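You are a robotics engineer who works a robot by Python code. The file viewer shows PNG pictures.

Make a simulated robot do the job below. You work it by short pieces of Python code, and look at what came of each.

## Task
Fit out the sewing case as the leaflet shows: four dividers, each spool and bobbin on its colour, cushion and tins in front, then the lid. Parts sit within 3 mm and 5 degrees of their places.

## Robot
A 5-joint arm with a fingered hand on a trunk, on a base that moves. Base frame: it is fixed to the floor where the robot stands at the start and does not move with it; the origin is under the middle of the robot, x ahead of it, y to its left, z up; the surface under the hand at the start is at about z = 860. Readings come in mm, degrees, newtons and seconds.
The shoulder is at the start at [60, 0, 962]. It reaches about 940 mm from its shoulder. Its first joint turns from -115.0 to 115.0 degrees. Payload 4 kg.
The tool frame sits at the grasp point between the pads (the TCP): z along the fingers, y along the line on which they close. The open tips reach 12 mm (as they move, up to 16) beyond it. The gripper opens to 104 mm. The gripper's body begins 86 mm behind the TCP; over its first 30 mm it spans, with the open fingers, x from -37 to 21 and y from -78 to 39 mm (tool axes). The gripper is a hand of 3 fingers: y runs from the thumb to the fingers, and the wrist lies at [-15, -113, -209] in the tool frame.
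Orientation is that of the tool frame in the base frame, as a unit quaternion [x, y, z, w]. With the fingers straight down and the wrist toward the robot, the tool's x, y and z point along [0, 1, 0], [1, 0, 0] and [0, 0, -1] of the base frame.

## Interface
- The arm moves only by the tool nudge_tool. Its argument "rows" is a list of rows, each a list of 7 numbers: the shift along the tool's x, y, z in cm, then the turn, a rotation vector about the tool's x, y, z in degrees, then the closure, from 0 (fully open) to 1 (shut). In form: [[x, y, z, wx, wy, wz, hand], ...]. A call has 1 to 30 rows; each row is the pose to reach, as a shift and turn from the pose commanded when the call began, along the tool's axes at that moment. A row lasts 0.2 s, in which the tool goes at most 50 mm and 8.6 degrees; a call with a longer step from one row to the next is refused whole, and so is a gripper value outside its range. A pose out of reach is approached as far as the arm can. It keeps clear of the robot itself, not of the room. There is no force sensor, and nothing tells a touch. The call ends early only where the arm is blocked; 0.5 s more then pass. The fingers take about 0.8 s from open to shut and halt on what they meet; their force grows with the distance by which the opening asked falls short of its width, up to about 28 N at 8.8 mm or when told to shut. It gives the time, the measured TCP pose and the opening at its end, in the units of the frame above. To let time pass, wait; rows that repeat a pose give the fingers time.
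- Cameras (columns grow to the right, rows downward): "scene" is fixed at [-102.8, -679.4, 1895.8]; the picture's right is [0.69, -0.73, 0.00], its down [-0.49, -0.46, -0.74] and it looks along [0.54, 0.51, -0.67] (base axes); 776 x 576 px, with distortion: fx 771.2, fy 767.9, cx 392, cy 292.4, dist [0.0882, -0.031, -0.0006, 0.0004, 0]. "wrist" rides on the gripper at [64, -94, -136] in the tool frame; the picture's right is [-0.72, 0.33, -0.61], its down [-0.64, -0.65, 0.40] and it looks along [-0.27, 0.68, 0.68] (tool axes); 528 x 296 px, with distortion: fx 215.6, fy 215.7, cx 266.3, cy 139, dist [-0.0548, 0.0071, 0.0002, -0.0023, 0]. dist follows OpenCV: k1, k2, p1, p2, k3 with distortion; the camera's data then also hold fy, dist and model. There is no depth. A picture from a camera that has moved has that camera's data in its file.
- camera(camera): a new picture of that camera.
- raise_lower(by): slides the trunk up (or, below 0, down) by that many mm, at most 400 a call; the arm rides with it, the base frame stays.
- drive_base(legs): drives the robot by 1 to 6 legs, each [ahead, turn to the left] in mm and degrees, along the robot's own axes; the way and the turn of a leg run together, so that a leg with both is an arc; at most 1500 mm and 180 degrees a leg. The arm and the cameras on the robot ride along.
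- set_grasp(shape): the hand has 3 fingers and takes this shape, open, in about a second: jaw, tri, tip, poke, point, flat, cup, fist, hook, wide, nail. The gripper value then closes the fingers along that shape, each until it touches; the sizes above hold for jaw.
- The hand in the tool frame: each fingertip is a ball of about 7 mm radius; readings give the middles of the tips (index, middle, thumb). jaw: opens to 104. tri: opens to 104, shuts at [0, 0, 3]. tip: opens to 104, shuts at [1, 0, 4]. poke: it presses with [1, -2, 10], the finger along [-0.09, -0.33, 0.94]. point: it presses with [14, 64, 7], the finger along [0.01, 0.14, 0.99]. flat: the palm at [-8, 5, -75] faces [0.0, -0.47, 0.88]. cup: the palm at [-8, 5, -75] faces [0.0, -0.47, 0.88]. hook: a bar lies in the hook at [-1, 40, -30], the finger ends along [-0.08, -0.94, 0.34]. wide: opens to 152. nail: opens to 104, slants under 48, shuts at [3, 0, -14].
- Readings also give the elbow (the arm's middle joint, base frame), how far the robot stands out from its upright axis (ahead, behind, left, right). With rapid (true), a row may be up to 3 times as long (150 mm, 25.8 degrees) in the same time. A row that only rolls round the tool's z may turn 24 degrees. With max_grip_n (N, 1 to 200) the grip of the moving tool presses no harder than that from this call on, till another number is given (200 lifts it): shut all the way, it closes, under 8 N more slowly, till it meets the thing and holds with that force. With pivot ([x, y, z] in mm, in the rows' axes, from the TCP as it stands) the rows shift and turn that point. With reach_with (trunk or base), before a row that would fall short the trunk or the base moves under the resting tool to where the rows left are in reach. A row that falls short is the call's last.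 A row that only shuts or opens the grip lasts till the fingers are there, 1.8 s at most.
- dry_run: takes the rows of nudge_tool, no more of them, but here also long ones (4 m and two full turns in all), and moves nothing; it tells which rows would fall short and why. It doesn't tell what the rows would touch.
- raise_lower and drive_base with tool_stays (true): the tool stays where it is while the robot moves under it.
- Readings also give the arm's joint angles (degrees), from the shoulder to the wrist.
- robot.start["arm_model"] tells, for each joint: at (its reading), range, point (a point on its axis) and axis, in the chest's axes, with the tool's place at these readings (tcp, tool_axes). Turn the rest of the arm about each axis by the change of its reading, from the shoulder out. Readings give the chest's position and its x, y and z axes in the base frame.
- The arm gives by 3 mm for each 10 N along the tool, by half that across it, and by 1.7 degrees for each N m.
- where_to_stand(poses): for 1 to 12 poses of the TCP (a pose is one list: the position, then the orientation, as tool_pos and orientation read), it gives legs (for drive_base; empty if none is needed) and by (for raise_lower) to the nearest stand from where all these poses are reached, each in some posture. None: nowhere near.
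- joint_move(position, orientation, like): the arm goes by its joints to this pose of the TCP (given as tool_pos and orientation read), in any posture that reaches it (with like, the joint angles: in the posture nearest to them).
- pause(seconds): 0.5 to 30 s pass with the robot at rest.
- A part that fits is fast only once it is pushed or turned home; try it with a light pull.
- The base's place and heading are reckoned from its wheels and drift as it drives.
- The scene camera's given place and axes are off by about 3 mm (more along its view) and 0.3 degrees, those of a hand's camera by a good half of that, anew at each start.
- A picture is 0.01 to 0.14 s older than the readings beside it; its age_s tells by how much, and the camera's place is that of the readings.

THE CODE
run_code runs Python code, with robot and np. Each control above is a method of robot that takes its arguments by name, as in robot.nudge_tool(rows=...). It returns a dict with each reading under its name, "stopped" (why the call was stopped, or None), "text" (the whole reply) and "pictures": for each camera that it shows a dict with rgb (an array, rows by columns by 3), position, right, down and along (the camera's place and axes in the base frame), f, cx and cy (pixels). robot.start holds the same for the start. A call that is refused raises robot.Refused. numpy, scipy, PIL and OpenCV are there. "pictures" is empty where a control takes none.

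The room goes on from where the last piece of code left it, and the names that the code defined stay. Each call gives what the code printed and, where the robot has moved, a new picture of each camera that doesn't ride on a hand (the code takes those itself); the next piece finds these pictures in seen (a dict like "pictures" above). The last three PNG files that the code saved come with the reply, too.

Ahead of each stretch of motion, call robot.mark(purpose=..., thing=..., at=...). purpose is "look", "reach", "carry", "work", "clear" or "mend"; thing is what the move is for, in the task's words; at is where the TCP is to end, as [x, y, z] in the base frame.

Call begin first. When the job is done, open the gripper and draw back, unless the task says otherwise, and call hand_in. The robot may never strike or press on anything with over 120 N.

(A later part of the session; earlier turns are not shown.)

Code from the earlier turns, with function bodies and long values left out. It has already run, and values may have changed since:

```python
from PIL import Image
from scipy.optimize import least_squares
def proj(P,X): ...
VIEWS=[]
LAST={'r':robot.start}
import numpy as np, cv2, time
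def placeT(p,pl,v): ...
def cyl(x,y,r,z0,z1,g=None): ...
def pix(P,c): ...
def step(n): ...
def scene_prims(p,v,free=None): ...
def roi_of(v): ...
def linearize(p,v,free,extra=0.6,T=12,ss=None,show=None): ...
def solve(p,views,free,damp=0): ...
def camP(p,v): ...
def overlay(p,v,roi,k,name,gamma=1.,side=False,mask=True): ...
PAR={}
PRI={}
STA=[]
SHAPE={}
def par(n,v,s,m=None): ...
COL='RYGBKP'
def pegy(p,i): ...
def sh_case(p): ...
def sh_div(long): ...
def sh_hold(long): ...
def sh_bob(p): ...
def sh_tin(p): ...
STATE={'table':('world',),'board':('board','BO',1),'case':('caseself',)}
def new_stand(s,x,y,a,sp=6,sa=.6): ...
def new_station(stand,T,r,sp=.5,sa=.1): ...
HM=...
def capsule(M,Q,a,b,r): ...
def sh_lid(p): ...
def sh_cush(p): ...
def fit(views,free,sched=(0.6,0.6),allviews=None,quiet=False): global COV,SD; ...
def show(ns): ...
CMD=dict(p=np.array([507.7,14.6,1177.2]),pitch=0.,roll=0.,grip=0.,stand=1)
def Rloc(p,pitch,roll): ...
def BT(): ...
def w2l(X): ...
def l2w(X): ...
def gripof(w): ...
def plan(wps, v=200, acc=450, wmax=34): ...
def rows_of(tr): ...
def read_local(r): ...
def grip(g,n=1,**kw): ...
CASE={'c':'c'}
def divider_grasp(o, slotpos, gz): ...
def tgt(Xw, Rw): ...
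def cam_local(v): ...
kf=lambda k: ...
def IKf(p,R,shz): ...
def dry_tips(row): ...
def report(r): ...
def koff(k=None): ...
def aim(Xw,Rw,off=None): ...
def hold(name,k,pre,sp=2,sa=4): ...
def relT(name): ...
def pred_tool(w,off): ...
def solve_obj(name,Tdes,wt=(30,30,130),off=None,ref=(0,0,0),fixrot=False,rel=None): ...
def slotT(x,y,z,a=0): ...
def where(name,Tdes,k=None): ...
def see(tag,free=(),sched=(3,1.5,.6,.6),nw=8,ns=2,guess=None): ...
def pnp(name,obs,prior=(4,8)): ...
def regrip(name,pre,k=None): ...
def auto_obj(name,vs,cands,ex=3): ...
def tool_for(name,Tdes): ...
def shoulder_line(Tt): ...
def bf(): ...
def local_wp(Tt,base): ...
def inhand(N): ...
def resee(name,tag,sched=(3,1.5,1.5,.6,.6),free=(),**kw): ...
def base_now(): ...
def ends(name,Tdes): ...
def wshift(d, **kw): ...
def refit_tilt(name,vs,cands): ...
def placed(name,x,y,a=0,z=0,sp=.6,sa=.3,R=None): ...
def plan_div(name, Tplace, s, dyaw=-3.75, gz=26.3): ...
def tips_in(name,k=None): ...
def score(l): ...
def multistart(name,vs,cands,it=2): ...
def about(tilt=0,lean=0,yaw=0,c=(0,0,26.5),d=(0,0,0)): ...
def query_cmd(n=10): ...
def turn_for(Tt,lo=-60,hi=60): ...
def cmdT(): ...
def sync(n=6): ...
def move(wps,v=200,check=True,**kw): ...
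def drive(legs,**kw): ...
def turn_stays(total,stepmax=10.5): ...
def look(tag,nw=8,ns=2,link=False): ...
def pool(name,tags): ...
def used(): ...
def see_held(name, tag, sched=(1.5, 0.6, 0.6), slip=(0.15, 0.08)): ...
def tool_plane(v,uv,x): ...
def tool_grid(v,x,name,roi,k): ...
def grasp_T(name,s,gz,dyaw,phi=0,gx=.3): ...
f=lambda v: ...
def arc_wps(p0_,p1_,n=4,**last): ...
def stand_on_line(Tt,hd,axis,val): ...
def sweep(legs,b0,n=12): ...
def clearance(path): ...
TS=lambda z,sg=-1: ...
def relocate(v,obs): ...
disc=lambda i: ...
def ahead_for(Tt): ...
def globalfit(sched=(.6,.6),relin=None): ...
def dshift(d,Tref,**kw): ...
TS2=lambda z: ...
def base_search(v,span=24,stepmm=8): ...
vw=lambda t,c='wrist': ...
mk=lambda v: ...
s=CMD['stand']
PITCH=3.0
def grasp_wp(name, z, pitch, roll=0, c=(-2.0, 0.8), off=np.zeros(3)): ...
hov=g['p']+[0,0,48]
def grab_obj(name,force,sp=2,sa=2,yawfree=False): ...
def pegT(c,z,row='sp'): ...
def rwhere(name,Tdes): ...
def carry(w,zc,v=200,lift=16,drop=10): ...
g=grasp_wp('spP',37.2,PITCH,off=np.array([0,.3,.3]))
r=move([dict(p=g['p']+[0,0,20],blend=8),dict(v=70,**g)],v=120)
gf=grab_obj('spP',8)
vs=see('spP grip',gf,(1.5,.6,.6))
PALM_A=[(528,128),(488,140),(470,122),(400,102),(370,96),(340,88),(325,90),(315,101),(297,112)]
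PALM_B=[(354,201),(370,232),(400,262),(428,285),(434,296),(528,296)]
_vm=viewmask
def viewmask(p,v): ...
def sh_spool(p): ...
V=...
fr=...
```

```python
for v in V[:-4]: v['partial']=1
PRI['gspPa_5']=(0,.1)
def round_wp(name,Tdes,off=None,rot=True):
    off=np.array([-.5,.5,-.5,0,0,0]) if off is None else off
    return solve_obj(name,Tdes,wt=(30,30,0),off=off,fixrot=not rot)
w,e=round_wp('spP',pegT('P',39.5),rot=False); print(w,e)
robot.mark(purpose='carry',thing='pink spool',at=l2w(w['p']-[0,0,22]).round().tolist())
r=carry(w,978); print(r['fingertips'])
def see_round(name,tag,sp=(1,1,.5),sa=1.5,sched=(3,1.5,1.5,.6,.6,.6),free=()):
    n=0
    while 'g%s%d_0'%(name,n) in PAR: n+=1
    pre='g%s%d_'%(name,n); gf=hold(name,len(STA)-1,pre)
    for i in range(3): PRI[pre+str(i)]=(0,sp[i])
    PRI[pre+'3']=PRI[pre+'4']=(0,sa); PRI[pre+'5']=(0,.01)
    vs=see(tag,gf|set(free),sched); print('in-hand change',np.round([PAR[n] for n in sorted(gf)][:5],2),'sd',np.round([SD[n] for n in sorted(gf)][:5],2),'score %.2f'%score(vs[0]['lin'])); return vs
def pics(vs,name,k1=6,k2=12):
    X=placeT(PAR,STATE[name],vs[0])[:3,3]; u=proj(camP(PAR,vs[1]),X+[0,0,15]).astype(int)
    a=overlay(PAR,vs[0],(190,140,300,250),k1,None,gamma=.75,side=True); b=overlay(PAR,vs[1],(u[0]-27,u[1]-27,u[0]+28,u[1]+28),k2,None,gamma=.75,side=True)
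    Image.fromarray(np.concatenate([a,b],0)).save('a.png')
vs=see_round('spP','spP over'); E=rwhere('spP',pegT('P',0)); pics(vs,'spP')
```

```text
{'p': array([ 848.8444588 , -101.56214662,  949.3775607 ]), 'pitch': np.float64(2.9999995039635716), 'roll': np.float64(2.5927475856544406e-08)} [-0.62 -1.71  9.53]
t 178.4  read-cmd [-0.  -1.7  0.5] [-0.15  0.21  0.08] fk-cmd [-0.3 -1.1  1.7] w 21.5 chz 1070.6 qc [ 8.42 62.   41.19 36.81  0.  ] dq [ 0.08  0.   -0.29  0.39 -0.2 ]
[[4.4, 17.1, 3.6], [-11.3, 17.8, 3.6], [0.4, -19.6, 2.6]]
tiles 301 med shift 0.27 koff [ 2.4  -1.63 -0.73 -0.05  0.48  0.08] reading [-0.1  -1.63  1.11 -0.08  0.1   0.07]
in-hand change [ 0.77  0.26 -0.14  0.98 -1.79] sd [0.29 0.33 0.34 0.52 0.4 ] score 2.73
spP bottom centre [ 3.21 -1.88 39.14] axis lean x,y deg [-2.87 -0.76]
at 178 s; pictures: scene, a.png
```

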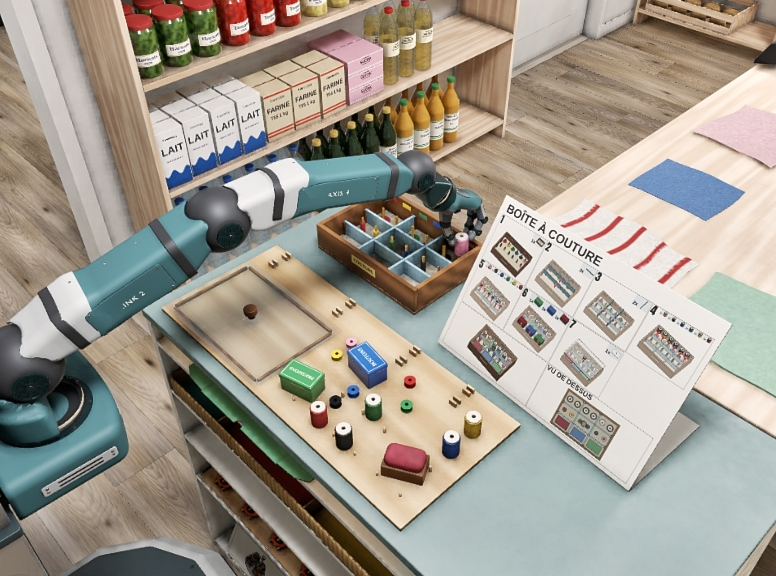

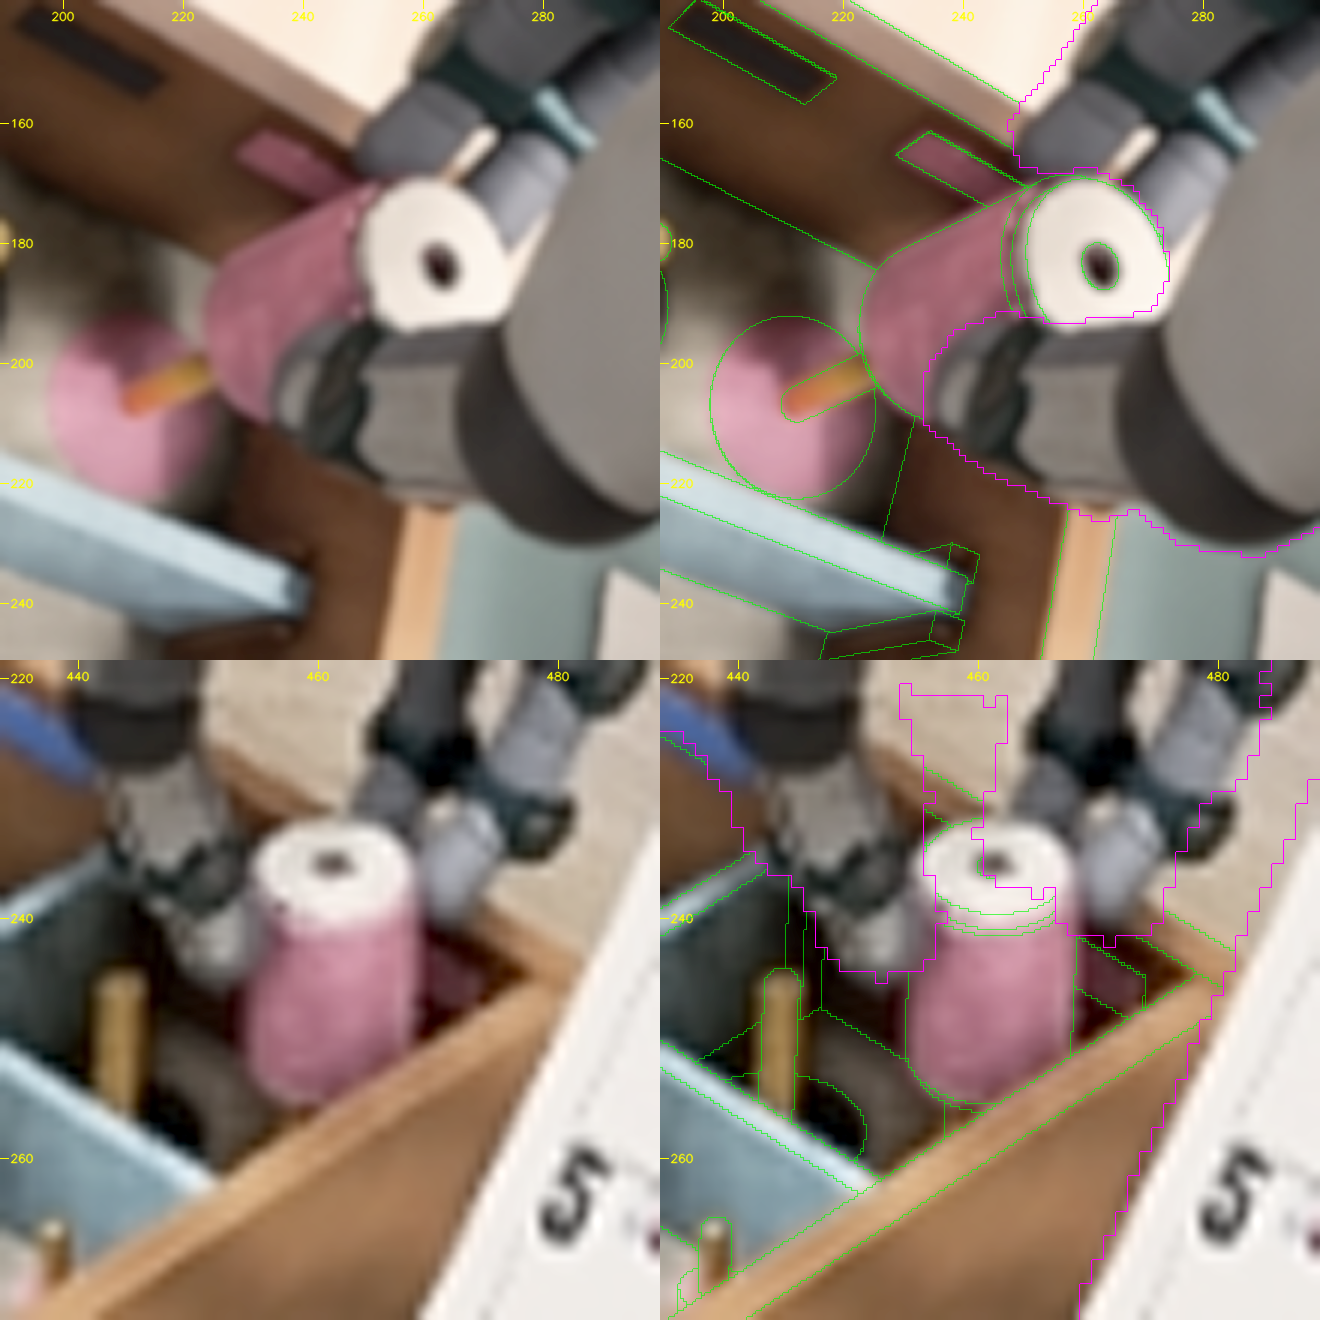

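```python
import inspect
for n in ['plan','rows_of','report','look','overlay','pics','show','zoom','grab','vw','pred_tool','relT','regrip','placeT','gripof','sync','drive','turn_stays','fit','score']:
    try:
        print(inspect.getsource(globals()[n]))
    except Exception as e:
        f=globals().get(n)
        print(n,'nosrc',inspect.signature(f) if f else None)
print(CMD); print(STATE.keys())
rwhere('spP',pegT('P',0)); tips_in('spP')
print(LAST['r']['text'])
```

```text
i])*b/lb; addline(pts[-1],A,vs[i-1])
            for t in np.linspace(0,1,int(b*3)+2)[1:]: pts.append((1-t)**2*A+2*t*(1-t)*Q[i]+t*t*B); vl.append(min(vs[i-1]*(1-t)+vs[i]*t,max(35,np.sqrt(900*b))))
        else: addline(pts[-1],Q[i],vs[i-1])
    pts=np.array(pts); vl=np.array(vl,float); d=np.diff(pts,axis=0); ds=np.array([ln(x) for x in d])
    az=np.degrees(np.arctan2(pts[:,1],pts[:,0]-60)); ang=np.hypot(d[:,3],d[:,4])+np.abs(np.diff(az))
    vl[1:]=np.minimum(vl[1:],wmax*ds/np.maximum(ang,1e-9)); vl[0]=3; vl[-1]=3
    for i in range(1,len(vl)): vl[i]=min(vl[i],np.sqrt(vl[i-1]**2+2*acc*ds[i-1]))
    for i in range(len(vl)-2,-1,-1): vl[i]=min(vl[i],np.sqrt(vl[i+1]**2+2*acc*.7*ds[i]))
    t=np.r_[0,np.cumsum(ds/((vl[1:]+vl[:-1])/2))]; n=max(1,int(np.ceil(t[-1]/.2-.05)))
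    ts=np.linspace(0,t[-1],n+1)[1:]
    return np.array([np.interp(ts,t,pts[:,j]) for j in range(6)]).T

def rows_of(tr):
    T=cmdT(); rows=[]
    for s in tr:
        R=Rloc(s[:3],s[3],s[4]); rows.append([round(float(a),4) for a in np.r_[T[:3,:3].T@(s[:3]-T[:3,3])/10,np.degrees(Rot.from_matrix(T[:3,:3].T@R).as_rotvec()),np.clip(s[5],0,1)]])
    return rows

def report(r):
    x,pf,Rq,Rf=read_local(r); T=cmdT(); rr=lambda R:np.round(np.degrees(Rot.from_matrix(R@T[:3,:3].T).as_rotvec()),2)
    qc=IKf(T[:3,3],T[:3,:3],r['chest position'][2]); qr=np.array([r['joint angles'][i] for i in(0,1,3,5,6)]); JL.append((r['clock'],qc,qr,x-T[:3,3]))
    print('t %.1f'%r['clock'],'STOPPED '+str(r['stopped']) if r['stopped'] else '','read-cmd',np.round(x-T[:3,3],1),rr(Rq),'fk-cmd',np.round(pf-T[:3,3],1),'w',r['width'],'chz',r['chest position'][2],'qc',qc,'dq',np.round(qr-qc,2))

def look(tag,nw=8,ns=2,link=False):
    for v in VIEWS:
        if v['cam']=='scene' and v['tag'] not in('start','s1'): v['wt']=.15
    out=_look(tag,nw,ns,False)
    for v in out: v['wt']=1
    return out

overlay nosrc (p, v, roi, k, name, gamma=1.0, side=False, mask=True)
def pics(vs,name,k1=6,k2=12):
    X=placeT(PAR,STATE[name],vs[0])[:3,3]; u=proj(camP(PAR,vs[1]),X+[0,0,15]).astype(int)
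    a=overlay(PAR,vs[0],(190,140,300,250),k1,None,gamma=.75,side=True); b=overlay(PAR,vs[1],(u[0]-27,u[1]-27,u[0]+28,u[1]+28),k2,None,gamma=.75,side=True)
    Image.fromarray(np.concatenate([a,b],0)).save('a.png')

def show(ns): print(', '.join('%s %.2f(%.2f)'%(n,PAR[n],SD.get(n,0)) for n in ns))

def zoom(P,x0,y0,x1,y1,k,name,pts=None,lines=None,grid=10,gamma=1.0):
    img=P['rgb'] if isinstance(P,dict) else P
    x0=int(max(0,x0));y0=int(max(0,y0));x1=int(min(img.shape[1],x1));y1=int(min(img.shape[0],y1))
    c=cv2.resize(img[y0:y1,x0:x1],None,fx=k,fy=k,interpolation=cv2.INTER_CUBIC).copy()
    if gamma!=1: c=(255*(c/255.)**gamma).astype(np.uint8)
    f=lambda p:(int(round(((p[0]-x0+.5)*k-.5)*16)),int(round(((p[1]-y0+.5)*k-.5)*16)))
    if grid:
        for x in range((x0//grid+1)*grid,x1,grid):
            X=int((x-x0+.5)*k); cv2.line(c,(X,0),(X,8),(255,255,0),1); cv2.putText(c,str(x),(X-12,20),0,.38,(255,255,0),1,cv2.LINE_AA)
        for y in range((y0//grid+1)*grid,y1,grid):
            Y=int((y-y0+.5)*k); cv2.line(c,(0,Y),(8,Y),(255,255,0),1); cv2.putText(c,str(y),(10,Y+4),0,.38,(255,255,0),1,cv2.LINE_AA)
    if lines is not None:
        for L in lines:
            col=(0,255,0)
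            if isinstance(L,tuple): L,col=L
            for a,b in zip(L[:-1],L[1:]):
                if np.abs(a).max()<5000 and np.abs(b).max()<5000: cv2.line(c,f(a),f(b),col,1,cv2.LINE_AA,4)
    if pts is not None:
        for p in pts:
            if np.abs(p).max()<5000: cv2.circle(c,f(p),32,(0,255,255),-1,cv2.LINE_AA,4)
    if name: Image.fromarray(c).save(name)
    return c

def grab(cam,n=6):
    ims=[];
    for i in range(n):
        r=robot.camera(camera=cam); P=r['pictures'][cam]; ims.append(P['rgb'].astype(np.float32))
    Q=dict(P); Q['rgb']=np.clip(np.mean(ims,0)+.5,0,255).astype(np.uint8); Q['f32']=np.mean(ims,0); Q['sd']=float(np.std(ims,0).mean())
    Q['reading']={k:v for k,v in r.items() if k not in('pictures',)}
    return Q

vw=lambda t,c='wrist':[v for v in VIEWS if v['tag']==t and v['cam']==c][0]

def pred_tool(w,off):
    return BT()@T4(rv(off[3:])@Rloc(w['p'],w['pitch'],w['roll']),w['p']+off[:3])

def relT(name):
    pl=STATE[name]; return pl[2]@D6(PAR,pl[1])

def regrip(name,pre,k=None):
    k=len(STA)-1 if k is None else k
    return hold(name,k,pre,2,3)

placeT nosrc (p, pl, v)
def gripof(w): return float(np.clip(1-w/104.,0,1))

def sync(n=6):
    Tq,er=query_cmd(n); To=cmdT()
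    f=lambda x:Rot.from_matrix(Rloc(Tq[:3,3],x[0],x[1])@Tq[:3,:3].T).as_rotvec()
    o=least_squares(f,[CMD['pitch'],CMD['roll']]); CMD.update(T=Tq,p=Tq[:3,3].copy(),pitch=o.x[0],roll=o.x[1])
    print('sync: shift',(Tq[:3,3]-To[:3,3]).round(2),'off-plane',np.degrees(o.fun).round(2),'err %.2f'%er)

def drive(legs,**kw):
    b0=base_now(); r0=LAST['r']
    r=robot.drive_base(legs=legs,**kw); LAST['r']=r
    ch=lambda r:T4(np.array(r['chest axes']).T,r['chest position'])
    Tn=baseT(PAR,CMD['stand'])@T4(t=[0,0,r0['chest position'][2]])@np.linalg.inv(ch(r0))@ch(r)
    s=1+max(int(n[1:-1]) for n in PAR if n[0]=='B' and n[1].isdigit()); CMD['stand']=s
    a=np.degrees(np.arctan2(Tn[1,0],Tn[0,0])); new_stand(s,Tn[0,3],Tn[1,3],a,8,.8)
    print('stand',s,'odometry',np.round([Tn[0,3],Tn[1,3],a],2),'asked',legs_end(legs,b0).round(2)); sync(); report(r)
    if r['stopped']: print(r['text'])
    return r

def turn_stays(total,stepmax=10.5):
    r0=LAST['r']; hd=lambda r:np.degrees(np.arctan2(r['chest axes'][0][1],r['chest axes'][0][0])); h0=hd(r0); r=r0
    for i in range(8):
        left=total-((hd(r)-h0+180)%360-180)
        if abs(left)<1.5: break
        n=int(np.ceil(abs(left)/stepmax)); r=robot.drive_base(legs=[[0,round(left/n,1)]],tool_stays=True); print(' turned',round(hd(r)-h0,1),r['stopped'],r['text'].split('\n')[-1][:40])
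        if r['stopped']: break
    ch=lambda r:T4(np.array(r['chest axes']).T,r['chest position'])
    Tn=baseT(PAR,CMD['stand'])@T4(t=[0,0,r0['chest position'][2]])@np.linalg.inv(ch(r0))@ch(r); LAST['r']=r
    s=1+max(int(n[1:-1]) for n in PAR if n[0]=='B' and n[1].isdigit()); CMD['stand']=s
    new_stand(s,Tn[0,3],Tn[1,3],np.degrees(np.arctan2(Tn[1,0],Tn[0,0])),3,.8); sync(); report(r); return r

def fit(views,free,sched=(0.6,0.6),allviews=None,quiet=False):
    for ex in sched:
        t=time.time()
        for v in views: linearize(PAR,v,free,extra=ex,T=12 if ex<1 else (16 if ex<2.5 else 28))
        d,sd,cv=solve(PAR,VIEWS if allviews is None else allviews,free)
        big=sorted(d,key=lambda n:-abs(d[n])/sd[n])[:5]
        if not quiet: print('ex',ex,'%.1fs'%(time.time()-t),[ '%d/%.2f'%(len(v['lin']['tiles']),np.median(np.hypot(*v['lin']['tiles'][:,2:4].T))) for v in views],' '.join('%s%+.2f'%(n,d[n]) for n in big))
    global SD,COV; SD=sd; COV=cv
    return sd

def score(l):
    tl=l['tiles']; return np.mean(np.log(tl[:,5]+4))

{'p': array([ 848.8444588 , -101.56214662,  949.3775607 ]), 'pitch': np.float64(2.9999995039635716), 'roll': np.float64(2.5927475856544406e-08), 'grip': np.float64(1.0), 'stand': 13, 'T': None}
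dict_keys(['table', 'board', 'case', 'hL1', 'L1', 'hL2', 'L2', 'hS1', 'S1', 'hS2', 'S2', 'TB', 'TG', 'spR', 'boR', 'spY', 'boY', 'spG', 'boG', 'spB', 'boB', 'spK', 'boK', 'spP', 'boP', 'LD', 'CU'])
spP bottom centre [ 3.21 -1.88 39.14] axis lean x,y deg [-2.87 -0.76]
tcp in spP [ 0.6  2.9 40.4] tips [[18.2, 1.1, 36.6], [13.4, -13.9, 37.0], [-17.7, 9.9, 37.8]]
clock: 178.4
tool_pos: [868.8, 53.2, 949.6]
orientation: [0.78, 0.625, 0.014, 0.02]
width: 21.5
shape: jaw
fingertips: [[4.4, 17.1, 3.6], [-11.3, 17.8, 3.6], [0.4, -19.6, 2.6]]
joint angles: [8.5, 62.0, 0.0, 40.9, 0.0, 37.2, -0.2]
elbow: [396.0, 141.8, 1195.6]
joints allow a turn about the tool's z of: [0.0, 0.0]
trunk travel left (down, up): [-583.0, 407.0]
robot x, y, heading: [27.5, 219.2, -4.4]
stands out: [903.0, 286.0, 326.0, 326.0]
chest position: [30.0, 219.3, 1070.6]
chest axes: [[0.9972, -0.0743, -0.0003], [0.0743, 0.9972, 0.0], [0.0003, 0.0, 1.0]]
at 178 s; pictures: none, as the robot has not moved
```

```python
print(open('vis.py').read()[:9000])
overlay(PAR,vs[0],(180,110,340,260),5,'a.png',gamma=.75,side=True)
Image.fromarray(vs[0]['P']['rgb']).resize((1056,592),Image.BICUBIC).save('b.png')
X=placeT(PAR,STATE['spP'],vs[0])[:3,3]; u=proj(camP(PAR,vs[1]),X+[0,0,15]).astype(int)
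overlay(PAR,vs[1],(u[0]-35,u[1]-35,u[0]+35,u[1]+35),10,'c.png',gamma=.75,side=True);
```

```text
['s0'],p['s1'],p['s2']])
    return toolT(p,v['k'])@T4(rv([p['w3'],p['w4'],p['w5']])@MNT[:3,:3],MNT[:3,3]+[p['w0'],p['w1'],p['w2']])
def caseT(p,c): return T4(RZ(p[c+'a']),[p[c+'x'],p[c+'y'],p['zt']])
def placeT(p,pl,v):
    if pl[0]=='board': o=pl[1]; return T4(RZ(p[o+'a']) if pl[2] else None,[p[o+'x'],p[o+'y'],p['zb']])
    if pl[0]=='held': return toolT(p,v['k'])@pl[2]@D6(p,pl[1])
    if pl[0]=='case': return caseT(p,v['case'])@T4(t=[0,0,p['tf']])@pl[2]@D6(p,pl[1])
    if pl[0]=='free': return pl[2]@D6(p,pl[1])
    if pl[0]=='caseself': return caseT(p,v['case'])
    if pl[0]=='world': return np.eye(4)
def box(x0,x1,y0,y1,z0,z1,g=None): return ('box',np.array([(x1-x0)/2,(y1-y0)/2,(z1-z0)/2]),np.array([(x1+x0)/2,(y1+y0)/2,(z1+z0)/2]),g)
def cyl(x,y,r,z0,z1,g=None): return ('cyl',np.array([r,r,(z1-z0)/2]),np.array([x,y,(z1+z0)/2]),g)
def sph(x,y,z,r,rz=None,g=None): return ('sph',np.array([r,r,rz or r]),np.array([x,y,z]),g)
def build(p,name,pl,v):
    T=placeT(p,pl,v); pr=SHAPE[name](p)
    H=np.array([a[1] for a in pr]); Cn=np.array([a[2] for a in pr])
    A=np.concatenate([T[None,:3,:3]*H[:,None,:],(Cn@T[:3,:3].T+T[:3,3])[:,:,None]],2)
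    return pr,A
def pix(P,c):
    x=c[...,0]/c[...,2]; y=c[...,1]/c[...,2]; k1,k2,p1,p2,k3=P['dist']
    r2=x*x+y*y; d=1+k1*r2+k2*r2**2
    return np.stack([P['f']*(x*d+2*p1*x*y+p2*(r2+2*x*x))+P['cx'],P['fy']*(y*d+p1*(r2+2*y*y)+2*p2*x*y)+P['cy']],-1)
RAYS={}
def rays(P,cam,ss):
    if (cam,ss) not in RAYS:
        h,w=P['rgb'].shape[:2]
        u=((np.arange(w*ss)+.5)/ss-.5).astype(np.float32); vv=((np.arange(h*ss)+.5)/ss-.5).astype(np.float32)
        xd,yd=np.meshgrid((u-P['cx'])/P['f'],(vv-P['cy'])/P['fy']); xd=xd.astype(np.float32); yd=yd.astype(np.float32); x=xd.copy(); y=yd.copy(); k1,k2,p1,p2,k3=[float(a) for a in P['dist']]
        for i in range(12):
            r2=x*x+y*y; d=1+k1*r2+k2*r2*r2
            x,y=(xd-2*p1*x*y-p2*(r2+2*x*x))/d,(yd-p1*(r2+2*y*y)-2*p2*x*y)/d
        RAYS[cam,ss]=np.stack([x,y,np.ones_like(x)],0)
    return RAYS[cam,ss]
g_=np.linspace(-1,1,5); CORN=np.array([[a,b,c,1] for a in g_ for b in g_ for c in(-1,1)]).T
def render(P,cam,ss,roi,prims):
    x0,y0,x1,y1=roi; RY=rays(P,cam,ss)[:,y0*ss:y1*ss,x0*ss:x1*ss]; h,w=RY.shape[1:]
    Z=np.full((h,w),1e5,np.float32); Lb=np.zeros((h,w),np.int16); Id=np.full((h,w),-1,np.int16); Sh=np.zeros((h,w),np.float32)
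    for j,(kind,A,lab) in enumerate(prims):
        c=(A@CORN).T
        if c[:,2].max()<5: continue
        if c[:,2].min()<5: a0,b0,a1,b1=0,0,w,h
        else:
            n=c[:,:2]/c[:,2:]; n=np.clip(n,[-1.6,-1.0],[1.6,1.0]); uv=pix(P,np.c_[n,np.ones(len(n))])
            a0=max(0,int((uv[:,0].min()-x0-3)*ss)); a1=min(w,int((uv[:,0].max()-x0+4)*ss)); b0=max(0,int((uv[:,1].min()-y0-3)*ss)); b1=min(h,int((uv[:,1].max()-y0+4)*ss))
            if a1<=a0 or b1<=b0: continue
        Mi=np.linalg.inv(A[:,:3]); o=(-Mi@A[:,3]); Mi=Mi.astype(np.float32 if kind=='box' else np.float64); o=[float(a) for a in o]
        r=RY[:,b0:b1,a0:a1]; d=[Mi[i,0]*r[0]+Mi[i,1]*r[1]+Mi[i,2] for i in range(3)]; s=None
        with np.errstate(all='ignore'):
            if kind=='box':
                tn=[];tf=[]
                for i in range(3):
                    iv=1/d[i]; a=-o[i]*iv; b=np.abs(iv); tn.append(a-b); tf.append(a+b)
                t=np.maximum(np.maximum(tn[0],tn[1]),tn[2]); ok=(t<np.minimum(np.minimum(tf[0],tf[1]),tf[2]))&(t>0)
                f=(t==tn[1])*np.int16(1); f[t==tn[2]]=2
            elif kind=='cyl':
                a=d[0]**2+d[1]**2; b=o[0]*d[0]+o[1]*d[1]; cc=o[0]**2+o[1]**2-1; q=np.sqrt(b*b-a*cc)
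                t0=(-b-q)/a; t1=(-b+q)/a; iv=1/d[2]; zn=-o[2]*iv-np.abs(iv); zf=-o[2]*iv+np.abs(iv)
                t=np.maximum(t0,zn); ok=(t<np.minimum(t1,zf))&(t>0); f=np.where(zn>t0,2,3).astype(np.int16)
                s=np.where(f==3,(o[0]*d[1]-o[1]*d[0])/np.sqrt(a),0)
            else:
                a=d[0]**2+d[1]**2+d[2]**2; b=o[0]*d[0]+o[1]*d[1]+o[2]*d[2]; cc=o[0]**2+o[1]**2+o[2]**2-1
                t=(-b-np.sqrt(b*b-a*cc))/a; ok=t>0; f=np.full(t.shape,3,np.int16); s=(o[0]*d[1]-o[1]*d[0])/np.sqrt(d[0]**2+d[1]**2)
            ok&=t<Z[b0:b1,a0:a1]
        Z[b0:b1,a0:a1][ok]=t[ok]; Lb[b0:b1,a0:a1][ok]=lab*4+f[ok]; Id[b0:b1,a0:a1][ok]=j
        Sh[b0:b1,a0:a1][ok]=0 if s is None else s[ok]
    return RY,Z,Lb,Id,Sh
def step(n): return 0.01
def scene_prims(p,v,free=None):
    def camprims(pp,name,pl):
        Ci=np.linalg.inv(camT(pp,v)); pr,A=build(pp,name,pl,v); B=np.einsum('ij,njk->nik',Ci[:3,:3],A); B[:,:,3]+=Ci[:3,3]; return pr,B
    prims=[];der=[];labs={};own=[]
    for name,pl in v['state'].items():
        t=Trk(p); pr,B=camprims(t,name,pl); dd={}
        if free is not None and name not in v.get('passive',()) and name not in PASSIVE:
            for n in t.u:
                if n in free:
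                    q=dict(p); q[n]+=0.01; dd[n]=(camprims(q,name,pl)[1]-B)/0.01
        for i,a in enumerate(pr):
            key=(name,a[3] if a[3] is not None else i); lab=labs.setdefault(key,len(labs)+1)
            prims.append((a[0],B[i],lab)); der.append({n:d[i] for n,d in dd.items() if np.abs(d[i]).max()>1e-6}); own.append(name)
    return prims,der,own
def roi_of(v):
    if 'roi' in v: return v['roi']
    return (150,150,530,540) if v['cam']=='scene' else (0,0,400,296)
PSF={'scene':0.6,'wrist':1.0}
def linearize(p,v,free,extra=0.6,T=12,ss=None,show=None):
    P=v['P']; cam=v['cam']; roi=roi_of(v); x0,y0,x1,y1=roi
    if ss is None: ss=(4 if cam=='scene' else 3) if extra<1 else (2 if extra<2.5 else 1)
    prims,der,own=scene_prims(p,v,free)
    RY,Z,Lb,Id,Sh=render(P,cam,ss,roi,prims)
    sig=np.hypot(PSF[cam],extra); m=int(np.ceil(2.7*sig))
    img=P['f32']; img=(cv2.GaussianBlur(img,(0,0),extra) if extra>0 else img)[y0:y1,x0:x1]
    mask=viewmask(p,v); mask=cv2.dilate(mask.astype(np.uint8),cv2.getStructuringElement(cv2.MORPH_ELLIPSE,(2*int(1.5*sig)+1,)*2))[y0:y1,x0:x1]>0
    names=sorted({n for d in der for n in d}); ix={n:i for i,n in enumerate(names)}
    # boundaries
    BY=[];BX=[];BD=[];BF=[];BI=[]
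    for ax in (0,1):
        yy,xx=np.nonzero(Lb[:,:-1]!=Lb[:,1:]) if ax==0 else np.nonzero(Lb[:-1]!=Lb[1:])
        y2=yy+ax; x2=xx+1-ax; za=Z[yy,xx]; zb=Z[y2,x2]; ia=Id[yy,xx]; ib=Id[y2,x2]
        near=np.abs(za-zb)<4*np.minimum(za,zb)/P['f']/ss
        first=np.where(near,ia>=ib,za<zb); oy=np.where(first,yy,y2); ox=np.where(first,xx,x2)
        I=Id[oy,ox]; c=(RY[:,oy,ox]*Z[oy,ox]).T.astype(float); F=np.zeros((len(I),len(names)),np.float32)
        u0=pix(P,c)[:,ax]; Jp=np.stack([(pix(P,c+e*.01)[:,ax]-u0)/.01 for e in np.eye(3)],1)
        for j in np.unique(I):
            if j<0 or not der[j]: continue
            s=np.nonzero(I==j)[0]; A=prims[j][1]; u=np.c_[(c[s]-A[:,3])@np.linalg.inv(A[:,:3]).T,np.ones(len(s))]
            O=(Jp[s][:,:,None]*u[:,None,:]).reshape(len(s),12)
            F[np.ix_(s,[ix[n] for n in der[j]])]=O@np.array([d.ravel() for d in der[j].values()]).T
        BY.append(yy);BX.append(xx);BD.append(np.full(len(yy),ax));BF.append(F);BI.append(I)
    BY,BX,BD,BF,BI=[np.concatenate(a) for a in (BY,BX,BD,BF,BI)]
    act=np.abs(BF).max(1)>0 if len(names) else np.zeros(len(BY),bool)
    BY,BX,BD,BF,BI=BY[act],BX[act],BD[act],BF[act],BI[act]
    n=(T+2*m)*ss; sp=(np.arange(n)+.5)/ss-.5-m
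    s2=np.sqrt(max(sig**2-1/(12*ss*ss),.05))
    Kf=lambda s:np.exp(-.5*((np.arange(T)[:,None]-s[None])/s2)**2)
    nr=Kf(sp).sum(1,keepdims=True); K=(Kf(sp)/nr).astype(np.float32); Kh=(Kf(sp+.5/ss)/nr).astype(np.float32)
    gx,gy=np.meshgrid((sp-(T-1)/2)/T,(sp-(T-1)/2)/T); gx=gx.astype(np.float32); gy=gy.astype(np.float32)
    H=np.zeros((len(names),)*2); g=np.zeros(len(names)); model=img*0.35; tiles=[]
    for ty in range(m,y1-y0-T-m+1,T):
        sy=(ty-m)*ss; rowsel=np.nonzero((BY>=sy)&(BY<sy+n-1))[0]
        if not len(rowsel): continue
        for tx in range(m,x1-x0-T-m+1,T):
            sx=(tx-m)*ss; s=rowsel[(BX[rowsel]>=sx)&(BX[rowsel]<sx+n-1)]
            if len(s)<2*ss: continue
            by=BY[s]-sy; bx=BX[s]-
at 178 s; pictures: a.png, b.png, c.png
```

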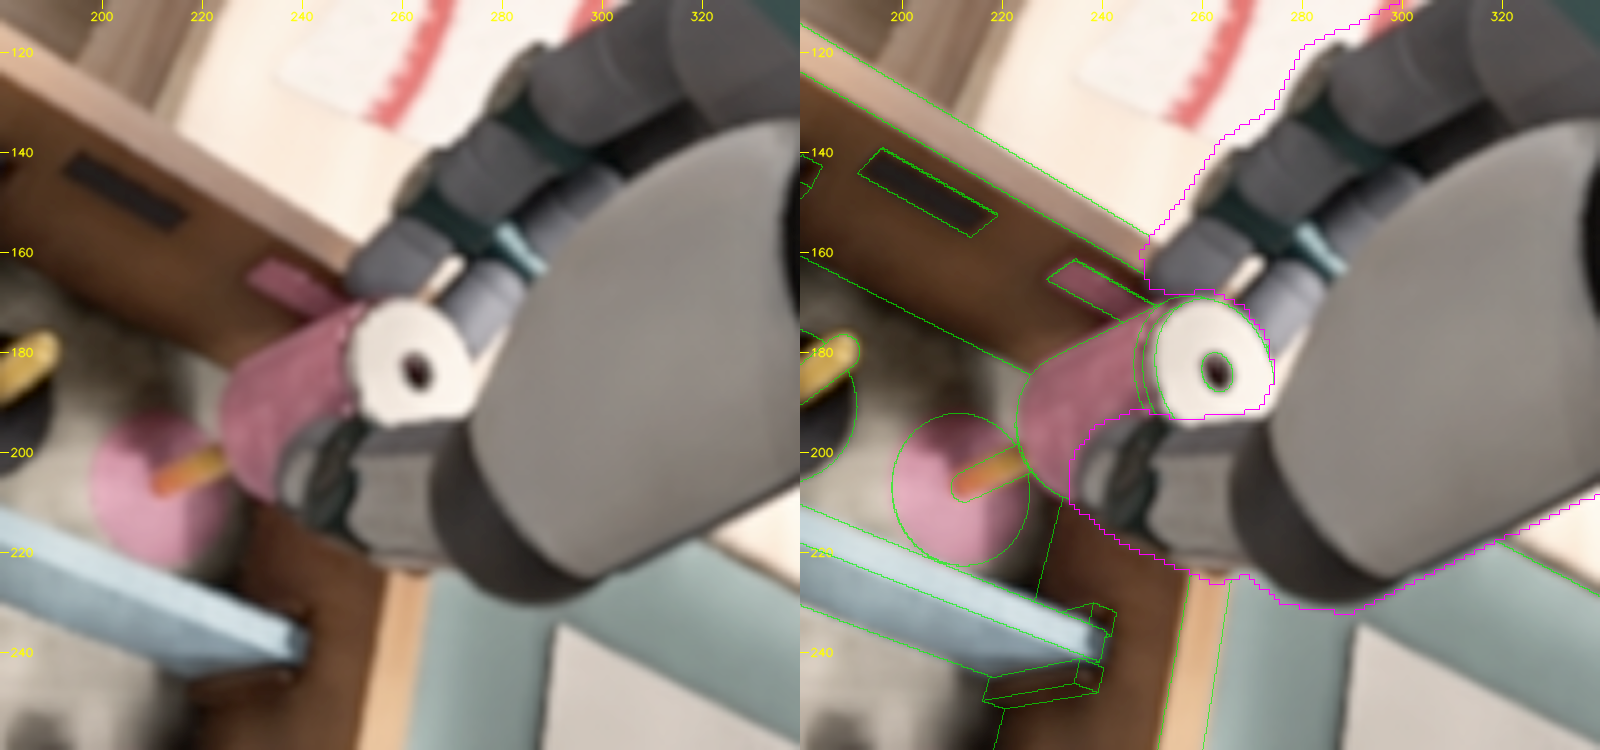

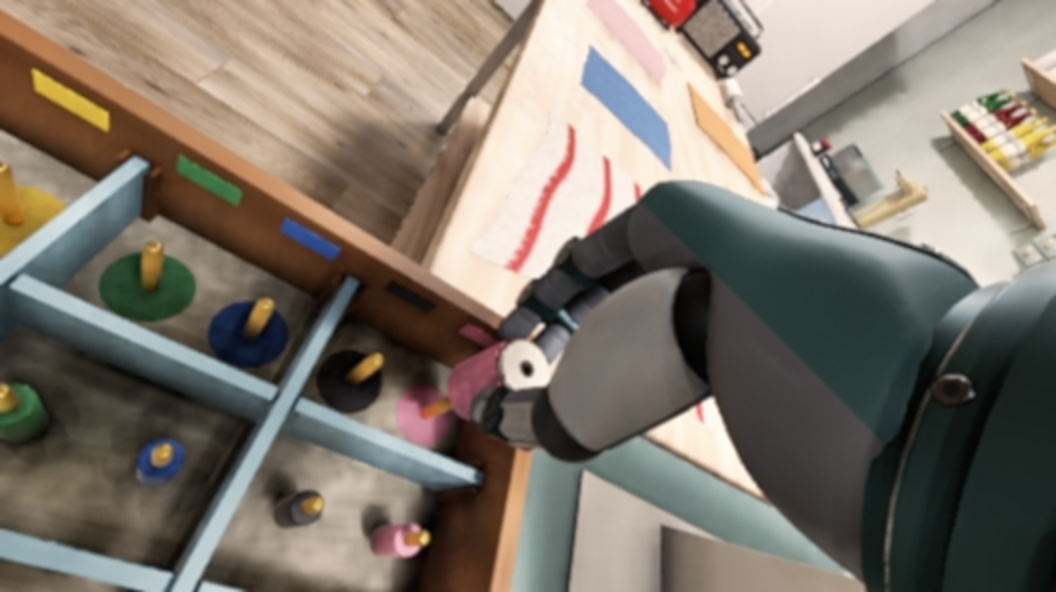

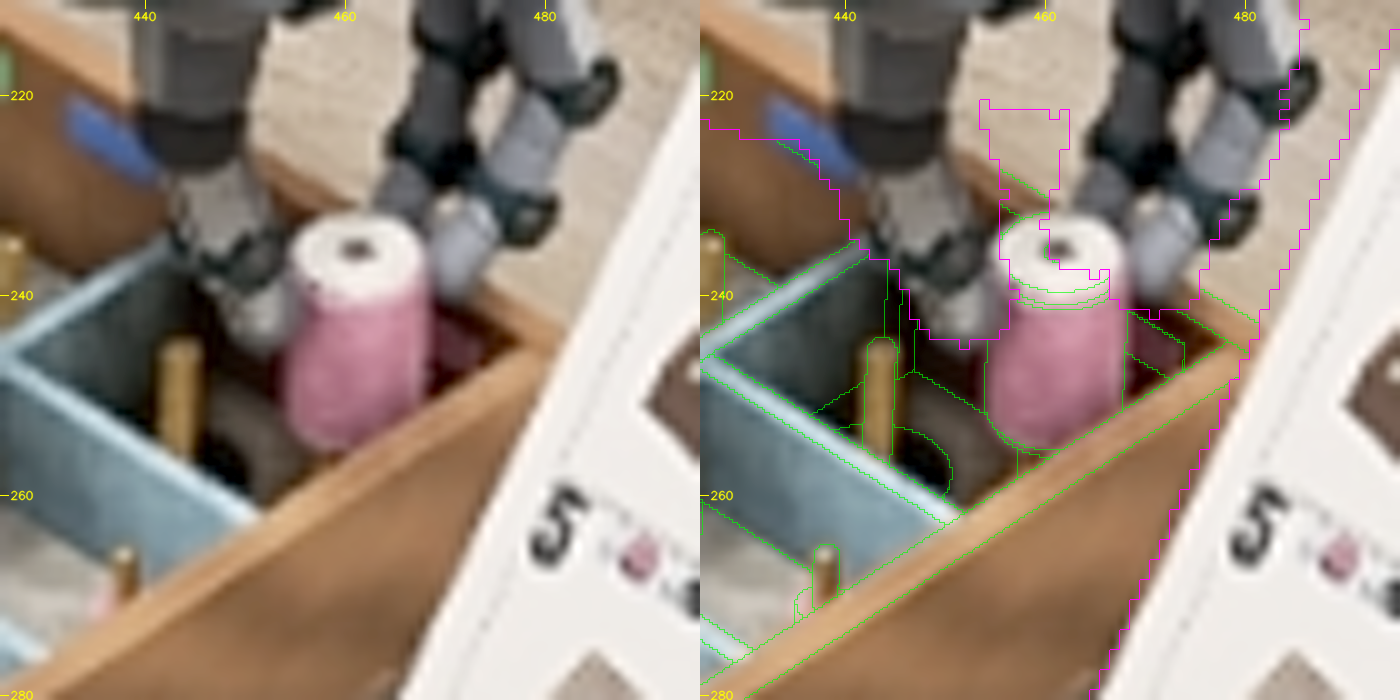

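```python
w,e=round_wp('spP',pegT('P',38.5),off=koff()); print(w,e)
for pt in (3,1.5,0.2):
    p=w['p']; R=Rloc(p,pt,w['roll']); wr=p+R@[-15,-113,-209]; print(pt,np.linalg.norm(wr-[60,0,LAST['r']['chest position'][2]]))
print(robot.dry_run(rows=rows_of(plan([w],40)))['text'])
for k in range(len(STA)-6,len(STA)): 
    try: print(k,STA[k].get('stand'),koff(k).round(2))
    except Exception as ex: print(k,ex)
```

```text
{'p': array([847.47373496, -99.19389931, 948.74811042]), 'pitch': np.float64(0.33685387066461353), 'roll': np.float64(-2.120466932843642)} [ 0.   -0.   11.54]
(p, R, sh)
3 675.1136049716816
1.5 680.8195415356898
0.2 685.8224549481121
every row is in reach
fingertips at the last pose, as now bent (base frame): [[884.0, 59.0, 946.0], [882.0, 43.0, 946.0], [848.0, 61.0, 946.0]]
52 11 [-0.64  0.23 -0.52  0.12 -0.21  0.09]
53 11 [-0.78  0.77 -0.96  0.18 -0.14  0.08]
54 13 [-0.17  0.68  2.14  0.06  0.04 -0.01]
55 13 [-2.26  1.57  0.91  0.    0.    0.  ]
56 13 [-2.01  1.41  0.51  0.08 -0.04 -0.07]
57 13 [ 2.4  -1.63 -0.73 -0.05  0.48  0.08]
at 178 s; pictures: scene
```

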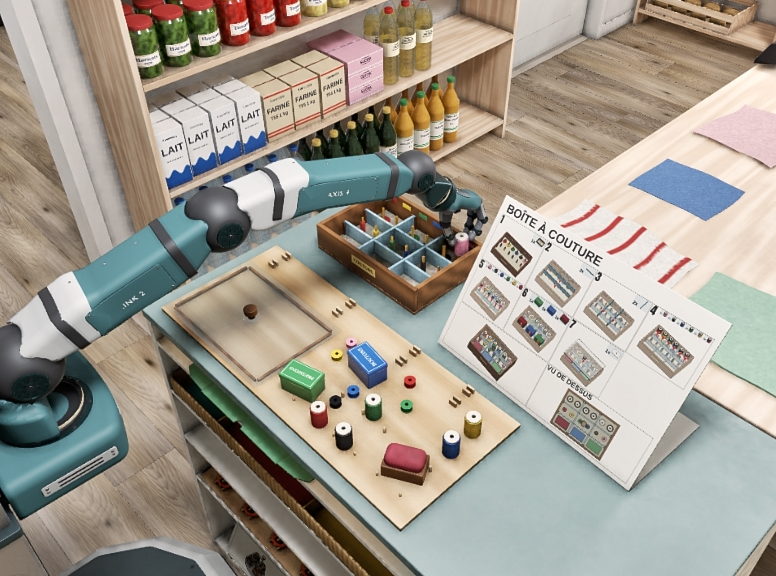

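```python
def rwp(name,Tdes,off=None,pitch=None,roll=None):
    # place the bottom centre; pitch free (if None), roll kept
    off=koff() if off is None else off; N=relT(name); Di=np.linalg.inv(Tdes); ro=CMD['roll'] if roll is None else roll
    def E_(x): return Di@pred_tool(dict(p=x[:3],pitch=x[3],roll=ro),off)@N
    def f(x):
        E=E_(x); return np.r_[E[:3,3]*10,E[:2,2]*30,0 if pitch is None else (x[3]-pitch)*1e3]
    x=least_squares(f,np.r_[w2l(Tdes[:3,3]),CMD['pitch']]).x
    return dict(p=x[:3],pitch=x[3],roll=ro),np.degrees(E_(x)[:2,2]).round(2)
w,e=rwp('spP',pegT('P',38.3),pitch=0.8); print(w,e,w['p']-CMD['p'])
move([w],v=30)
vs=see_held('spP','spP3'); rwhere('spP',pegT('P',0)); pics(vs,'spP')
```

```text
{'p': array([ 847.10178322, -100.03050936,  948.59825988]), 'pitch': np.float64(0.7999998668846455), 'roll': np.float64(2.5927475856544406e-08)} [-0.71 -1.16] [-1.74267558  1.53163726 -0.77930082]
t 179.1  read-cmd [-0.5 -0.3 -0.3] [ 0.08 -0.19 -0.16] fk-cmd [-1.  -0.7  1.3] w 21.1 chz 1070.6 qc [ 8.33 64.07 36.63 41.49  0.  ] dq [ 0.07 -0.67  1.17 -0.69  0.1 ]
tiles 314 med shift 0.35 koff [ 1.51 -1.16 -0.41  0.06  0.02 -0.15] reading [-0.72 -1.26  0.72  0.02 -0.31 -0.17]
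in-hand change [-0.07  0.07 -0.05  0.    0.01 -0.  ] score 2.79
spP bottom centre [-0.63  0.63 38.57] axis lean x,y deg [-1.17 -1.25]
at 179 s; pictures: scene, a.png
```

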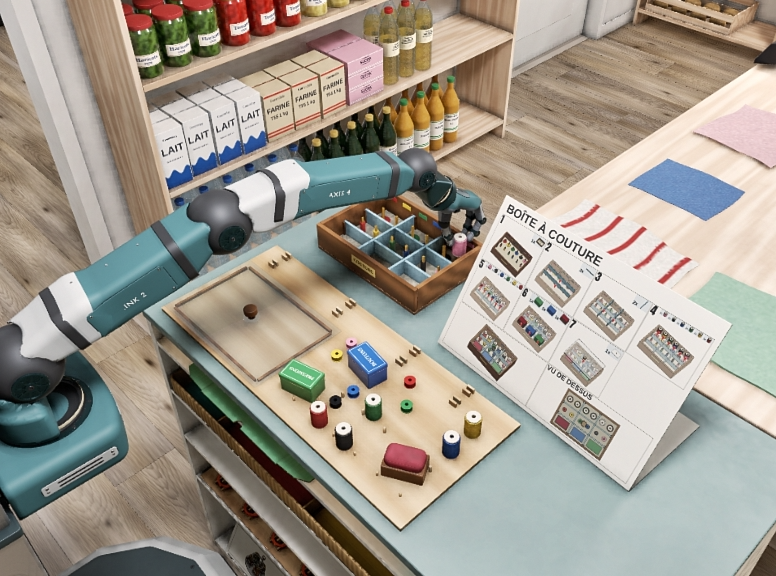

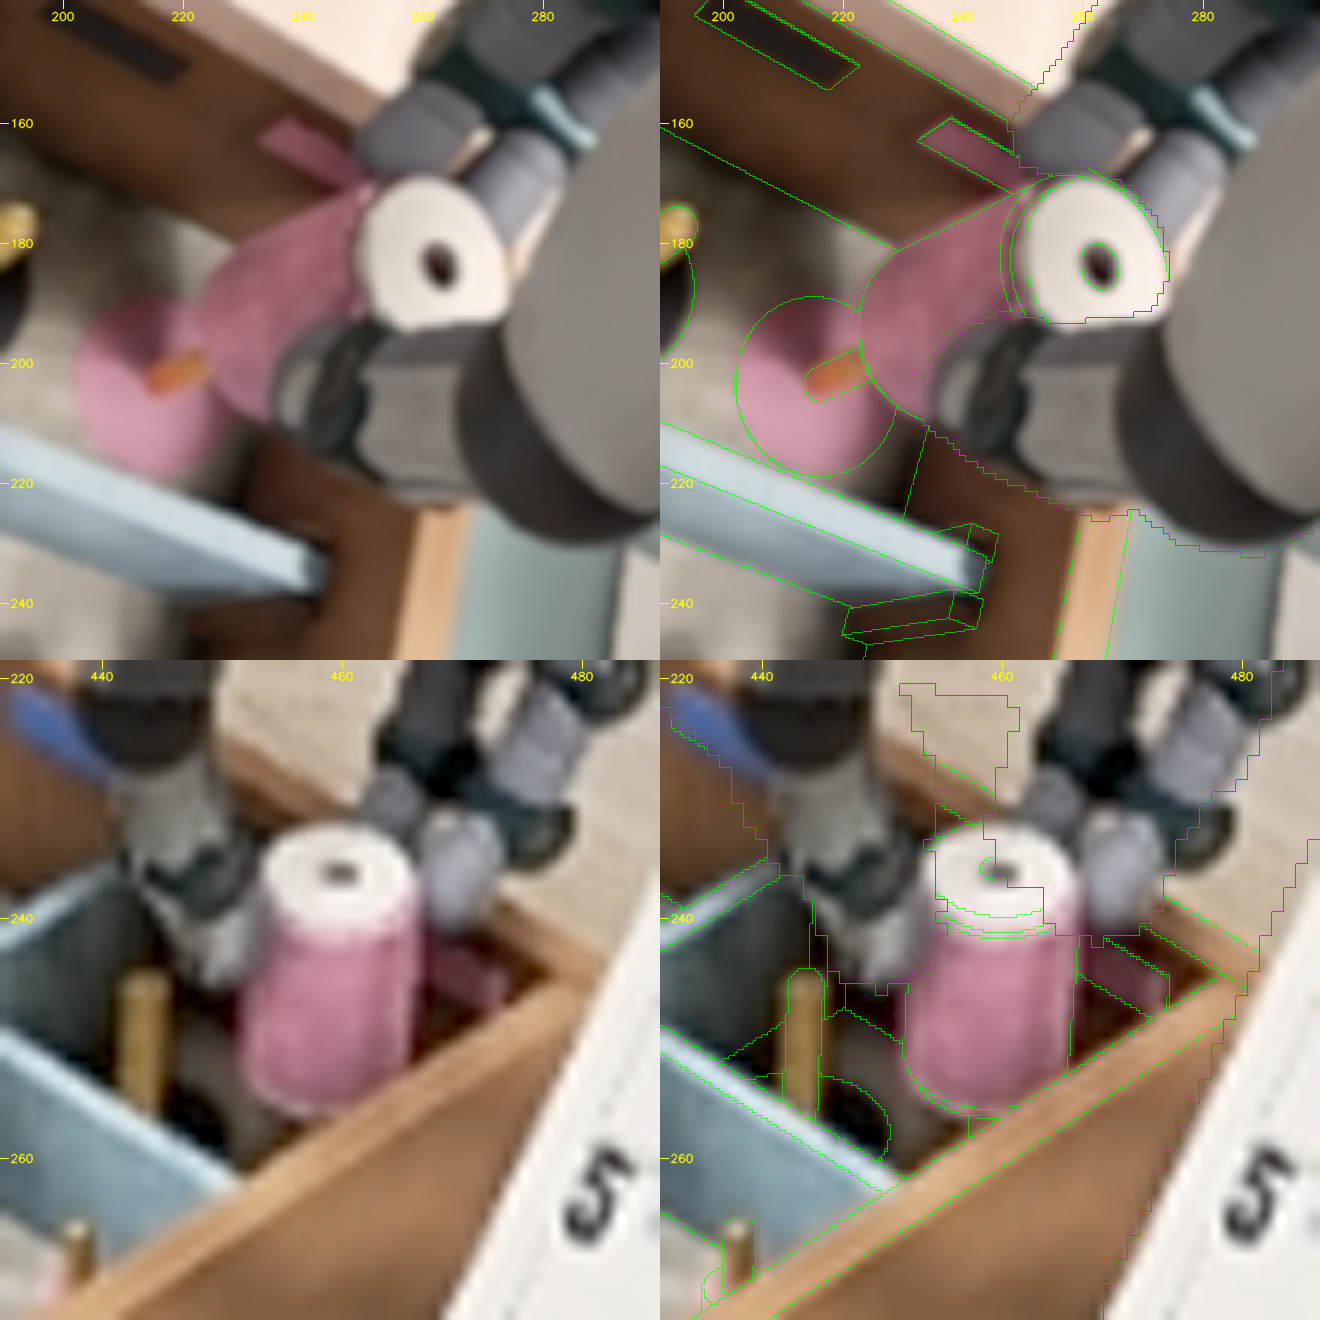

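```python
move([wshift([.5,-.4,-1.5],blend=1),wshift([.6,-.4,-8.5])],v=20)
vs=see_round('spP','spP4',sp=(.5,.5,1.5),sa=1); rwhere('spP',pegT('P',0)); tips_in('spP'); pics(vs,'spP')
```

```text
t 180.1  read-cmd [-0.6 -0.6  0.6] [ 0.08 -0.19 -0.05] fk-cmd [-0.5  0.9  2.2] w 21.1 chz 1070.6 qc [ 8.35 64.65 36.91 40.64  0.  ] dq [-0.05 -0.75  1.19 -0.74  0.2 ]
tiles 318 med shift 0.31 koff [ 1.64 -0.07 -0.04  0.09  0.09 -0.08] reading [-0.7  -0.16  1.94  0.03 -0.3  -0.11]
in-hand change [ 0.06  0.03  0.43 -0.55 -0.24] sd [0.32 0.31 0.36 0.41 0.43] score 2.73
spP bottom centre [ 0.13  1.36 30.87] axis lean x,y deg [-1.43 -0.79]
tcp in spP [ 0.8  2.4 40. ] tips [[18.3, 0.6, 36.2], [14.0, -12.7, 35.7], [-17.5, 9.5, 37.6]]
at 180 s; pictures: scene, a.png
```

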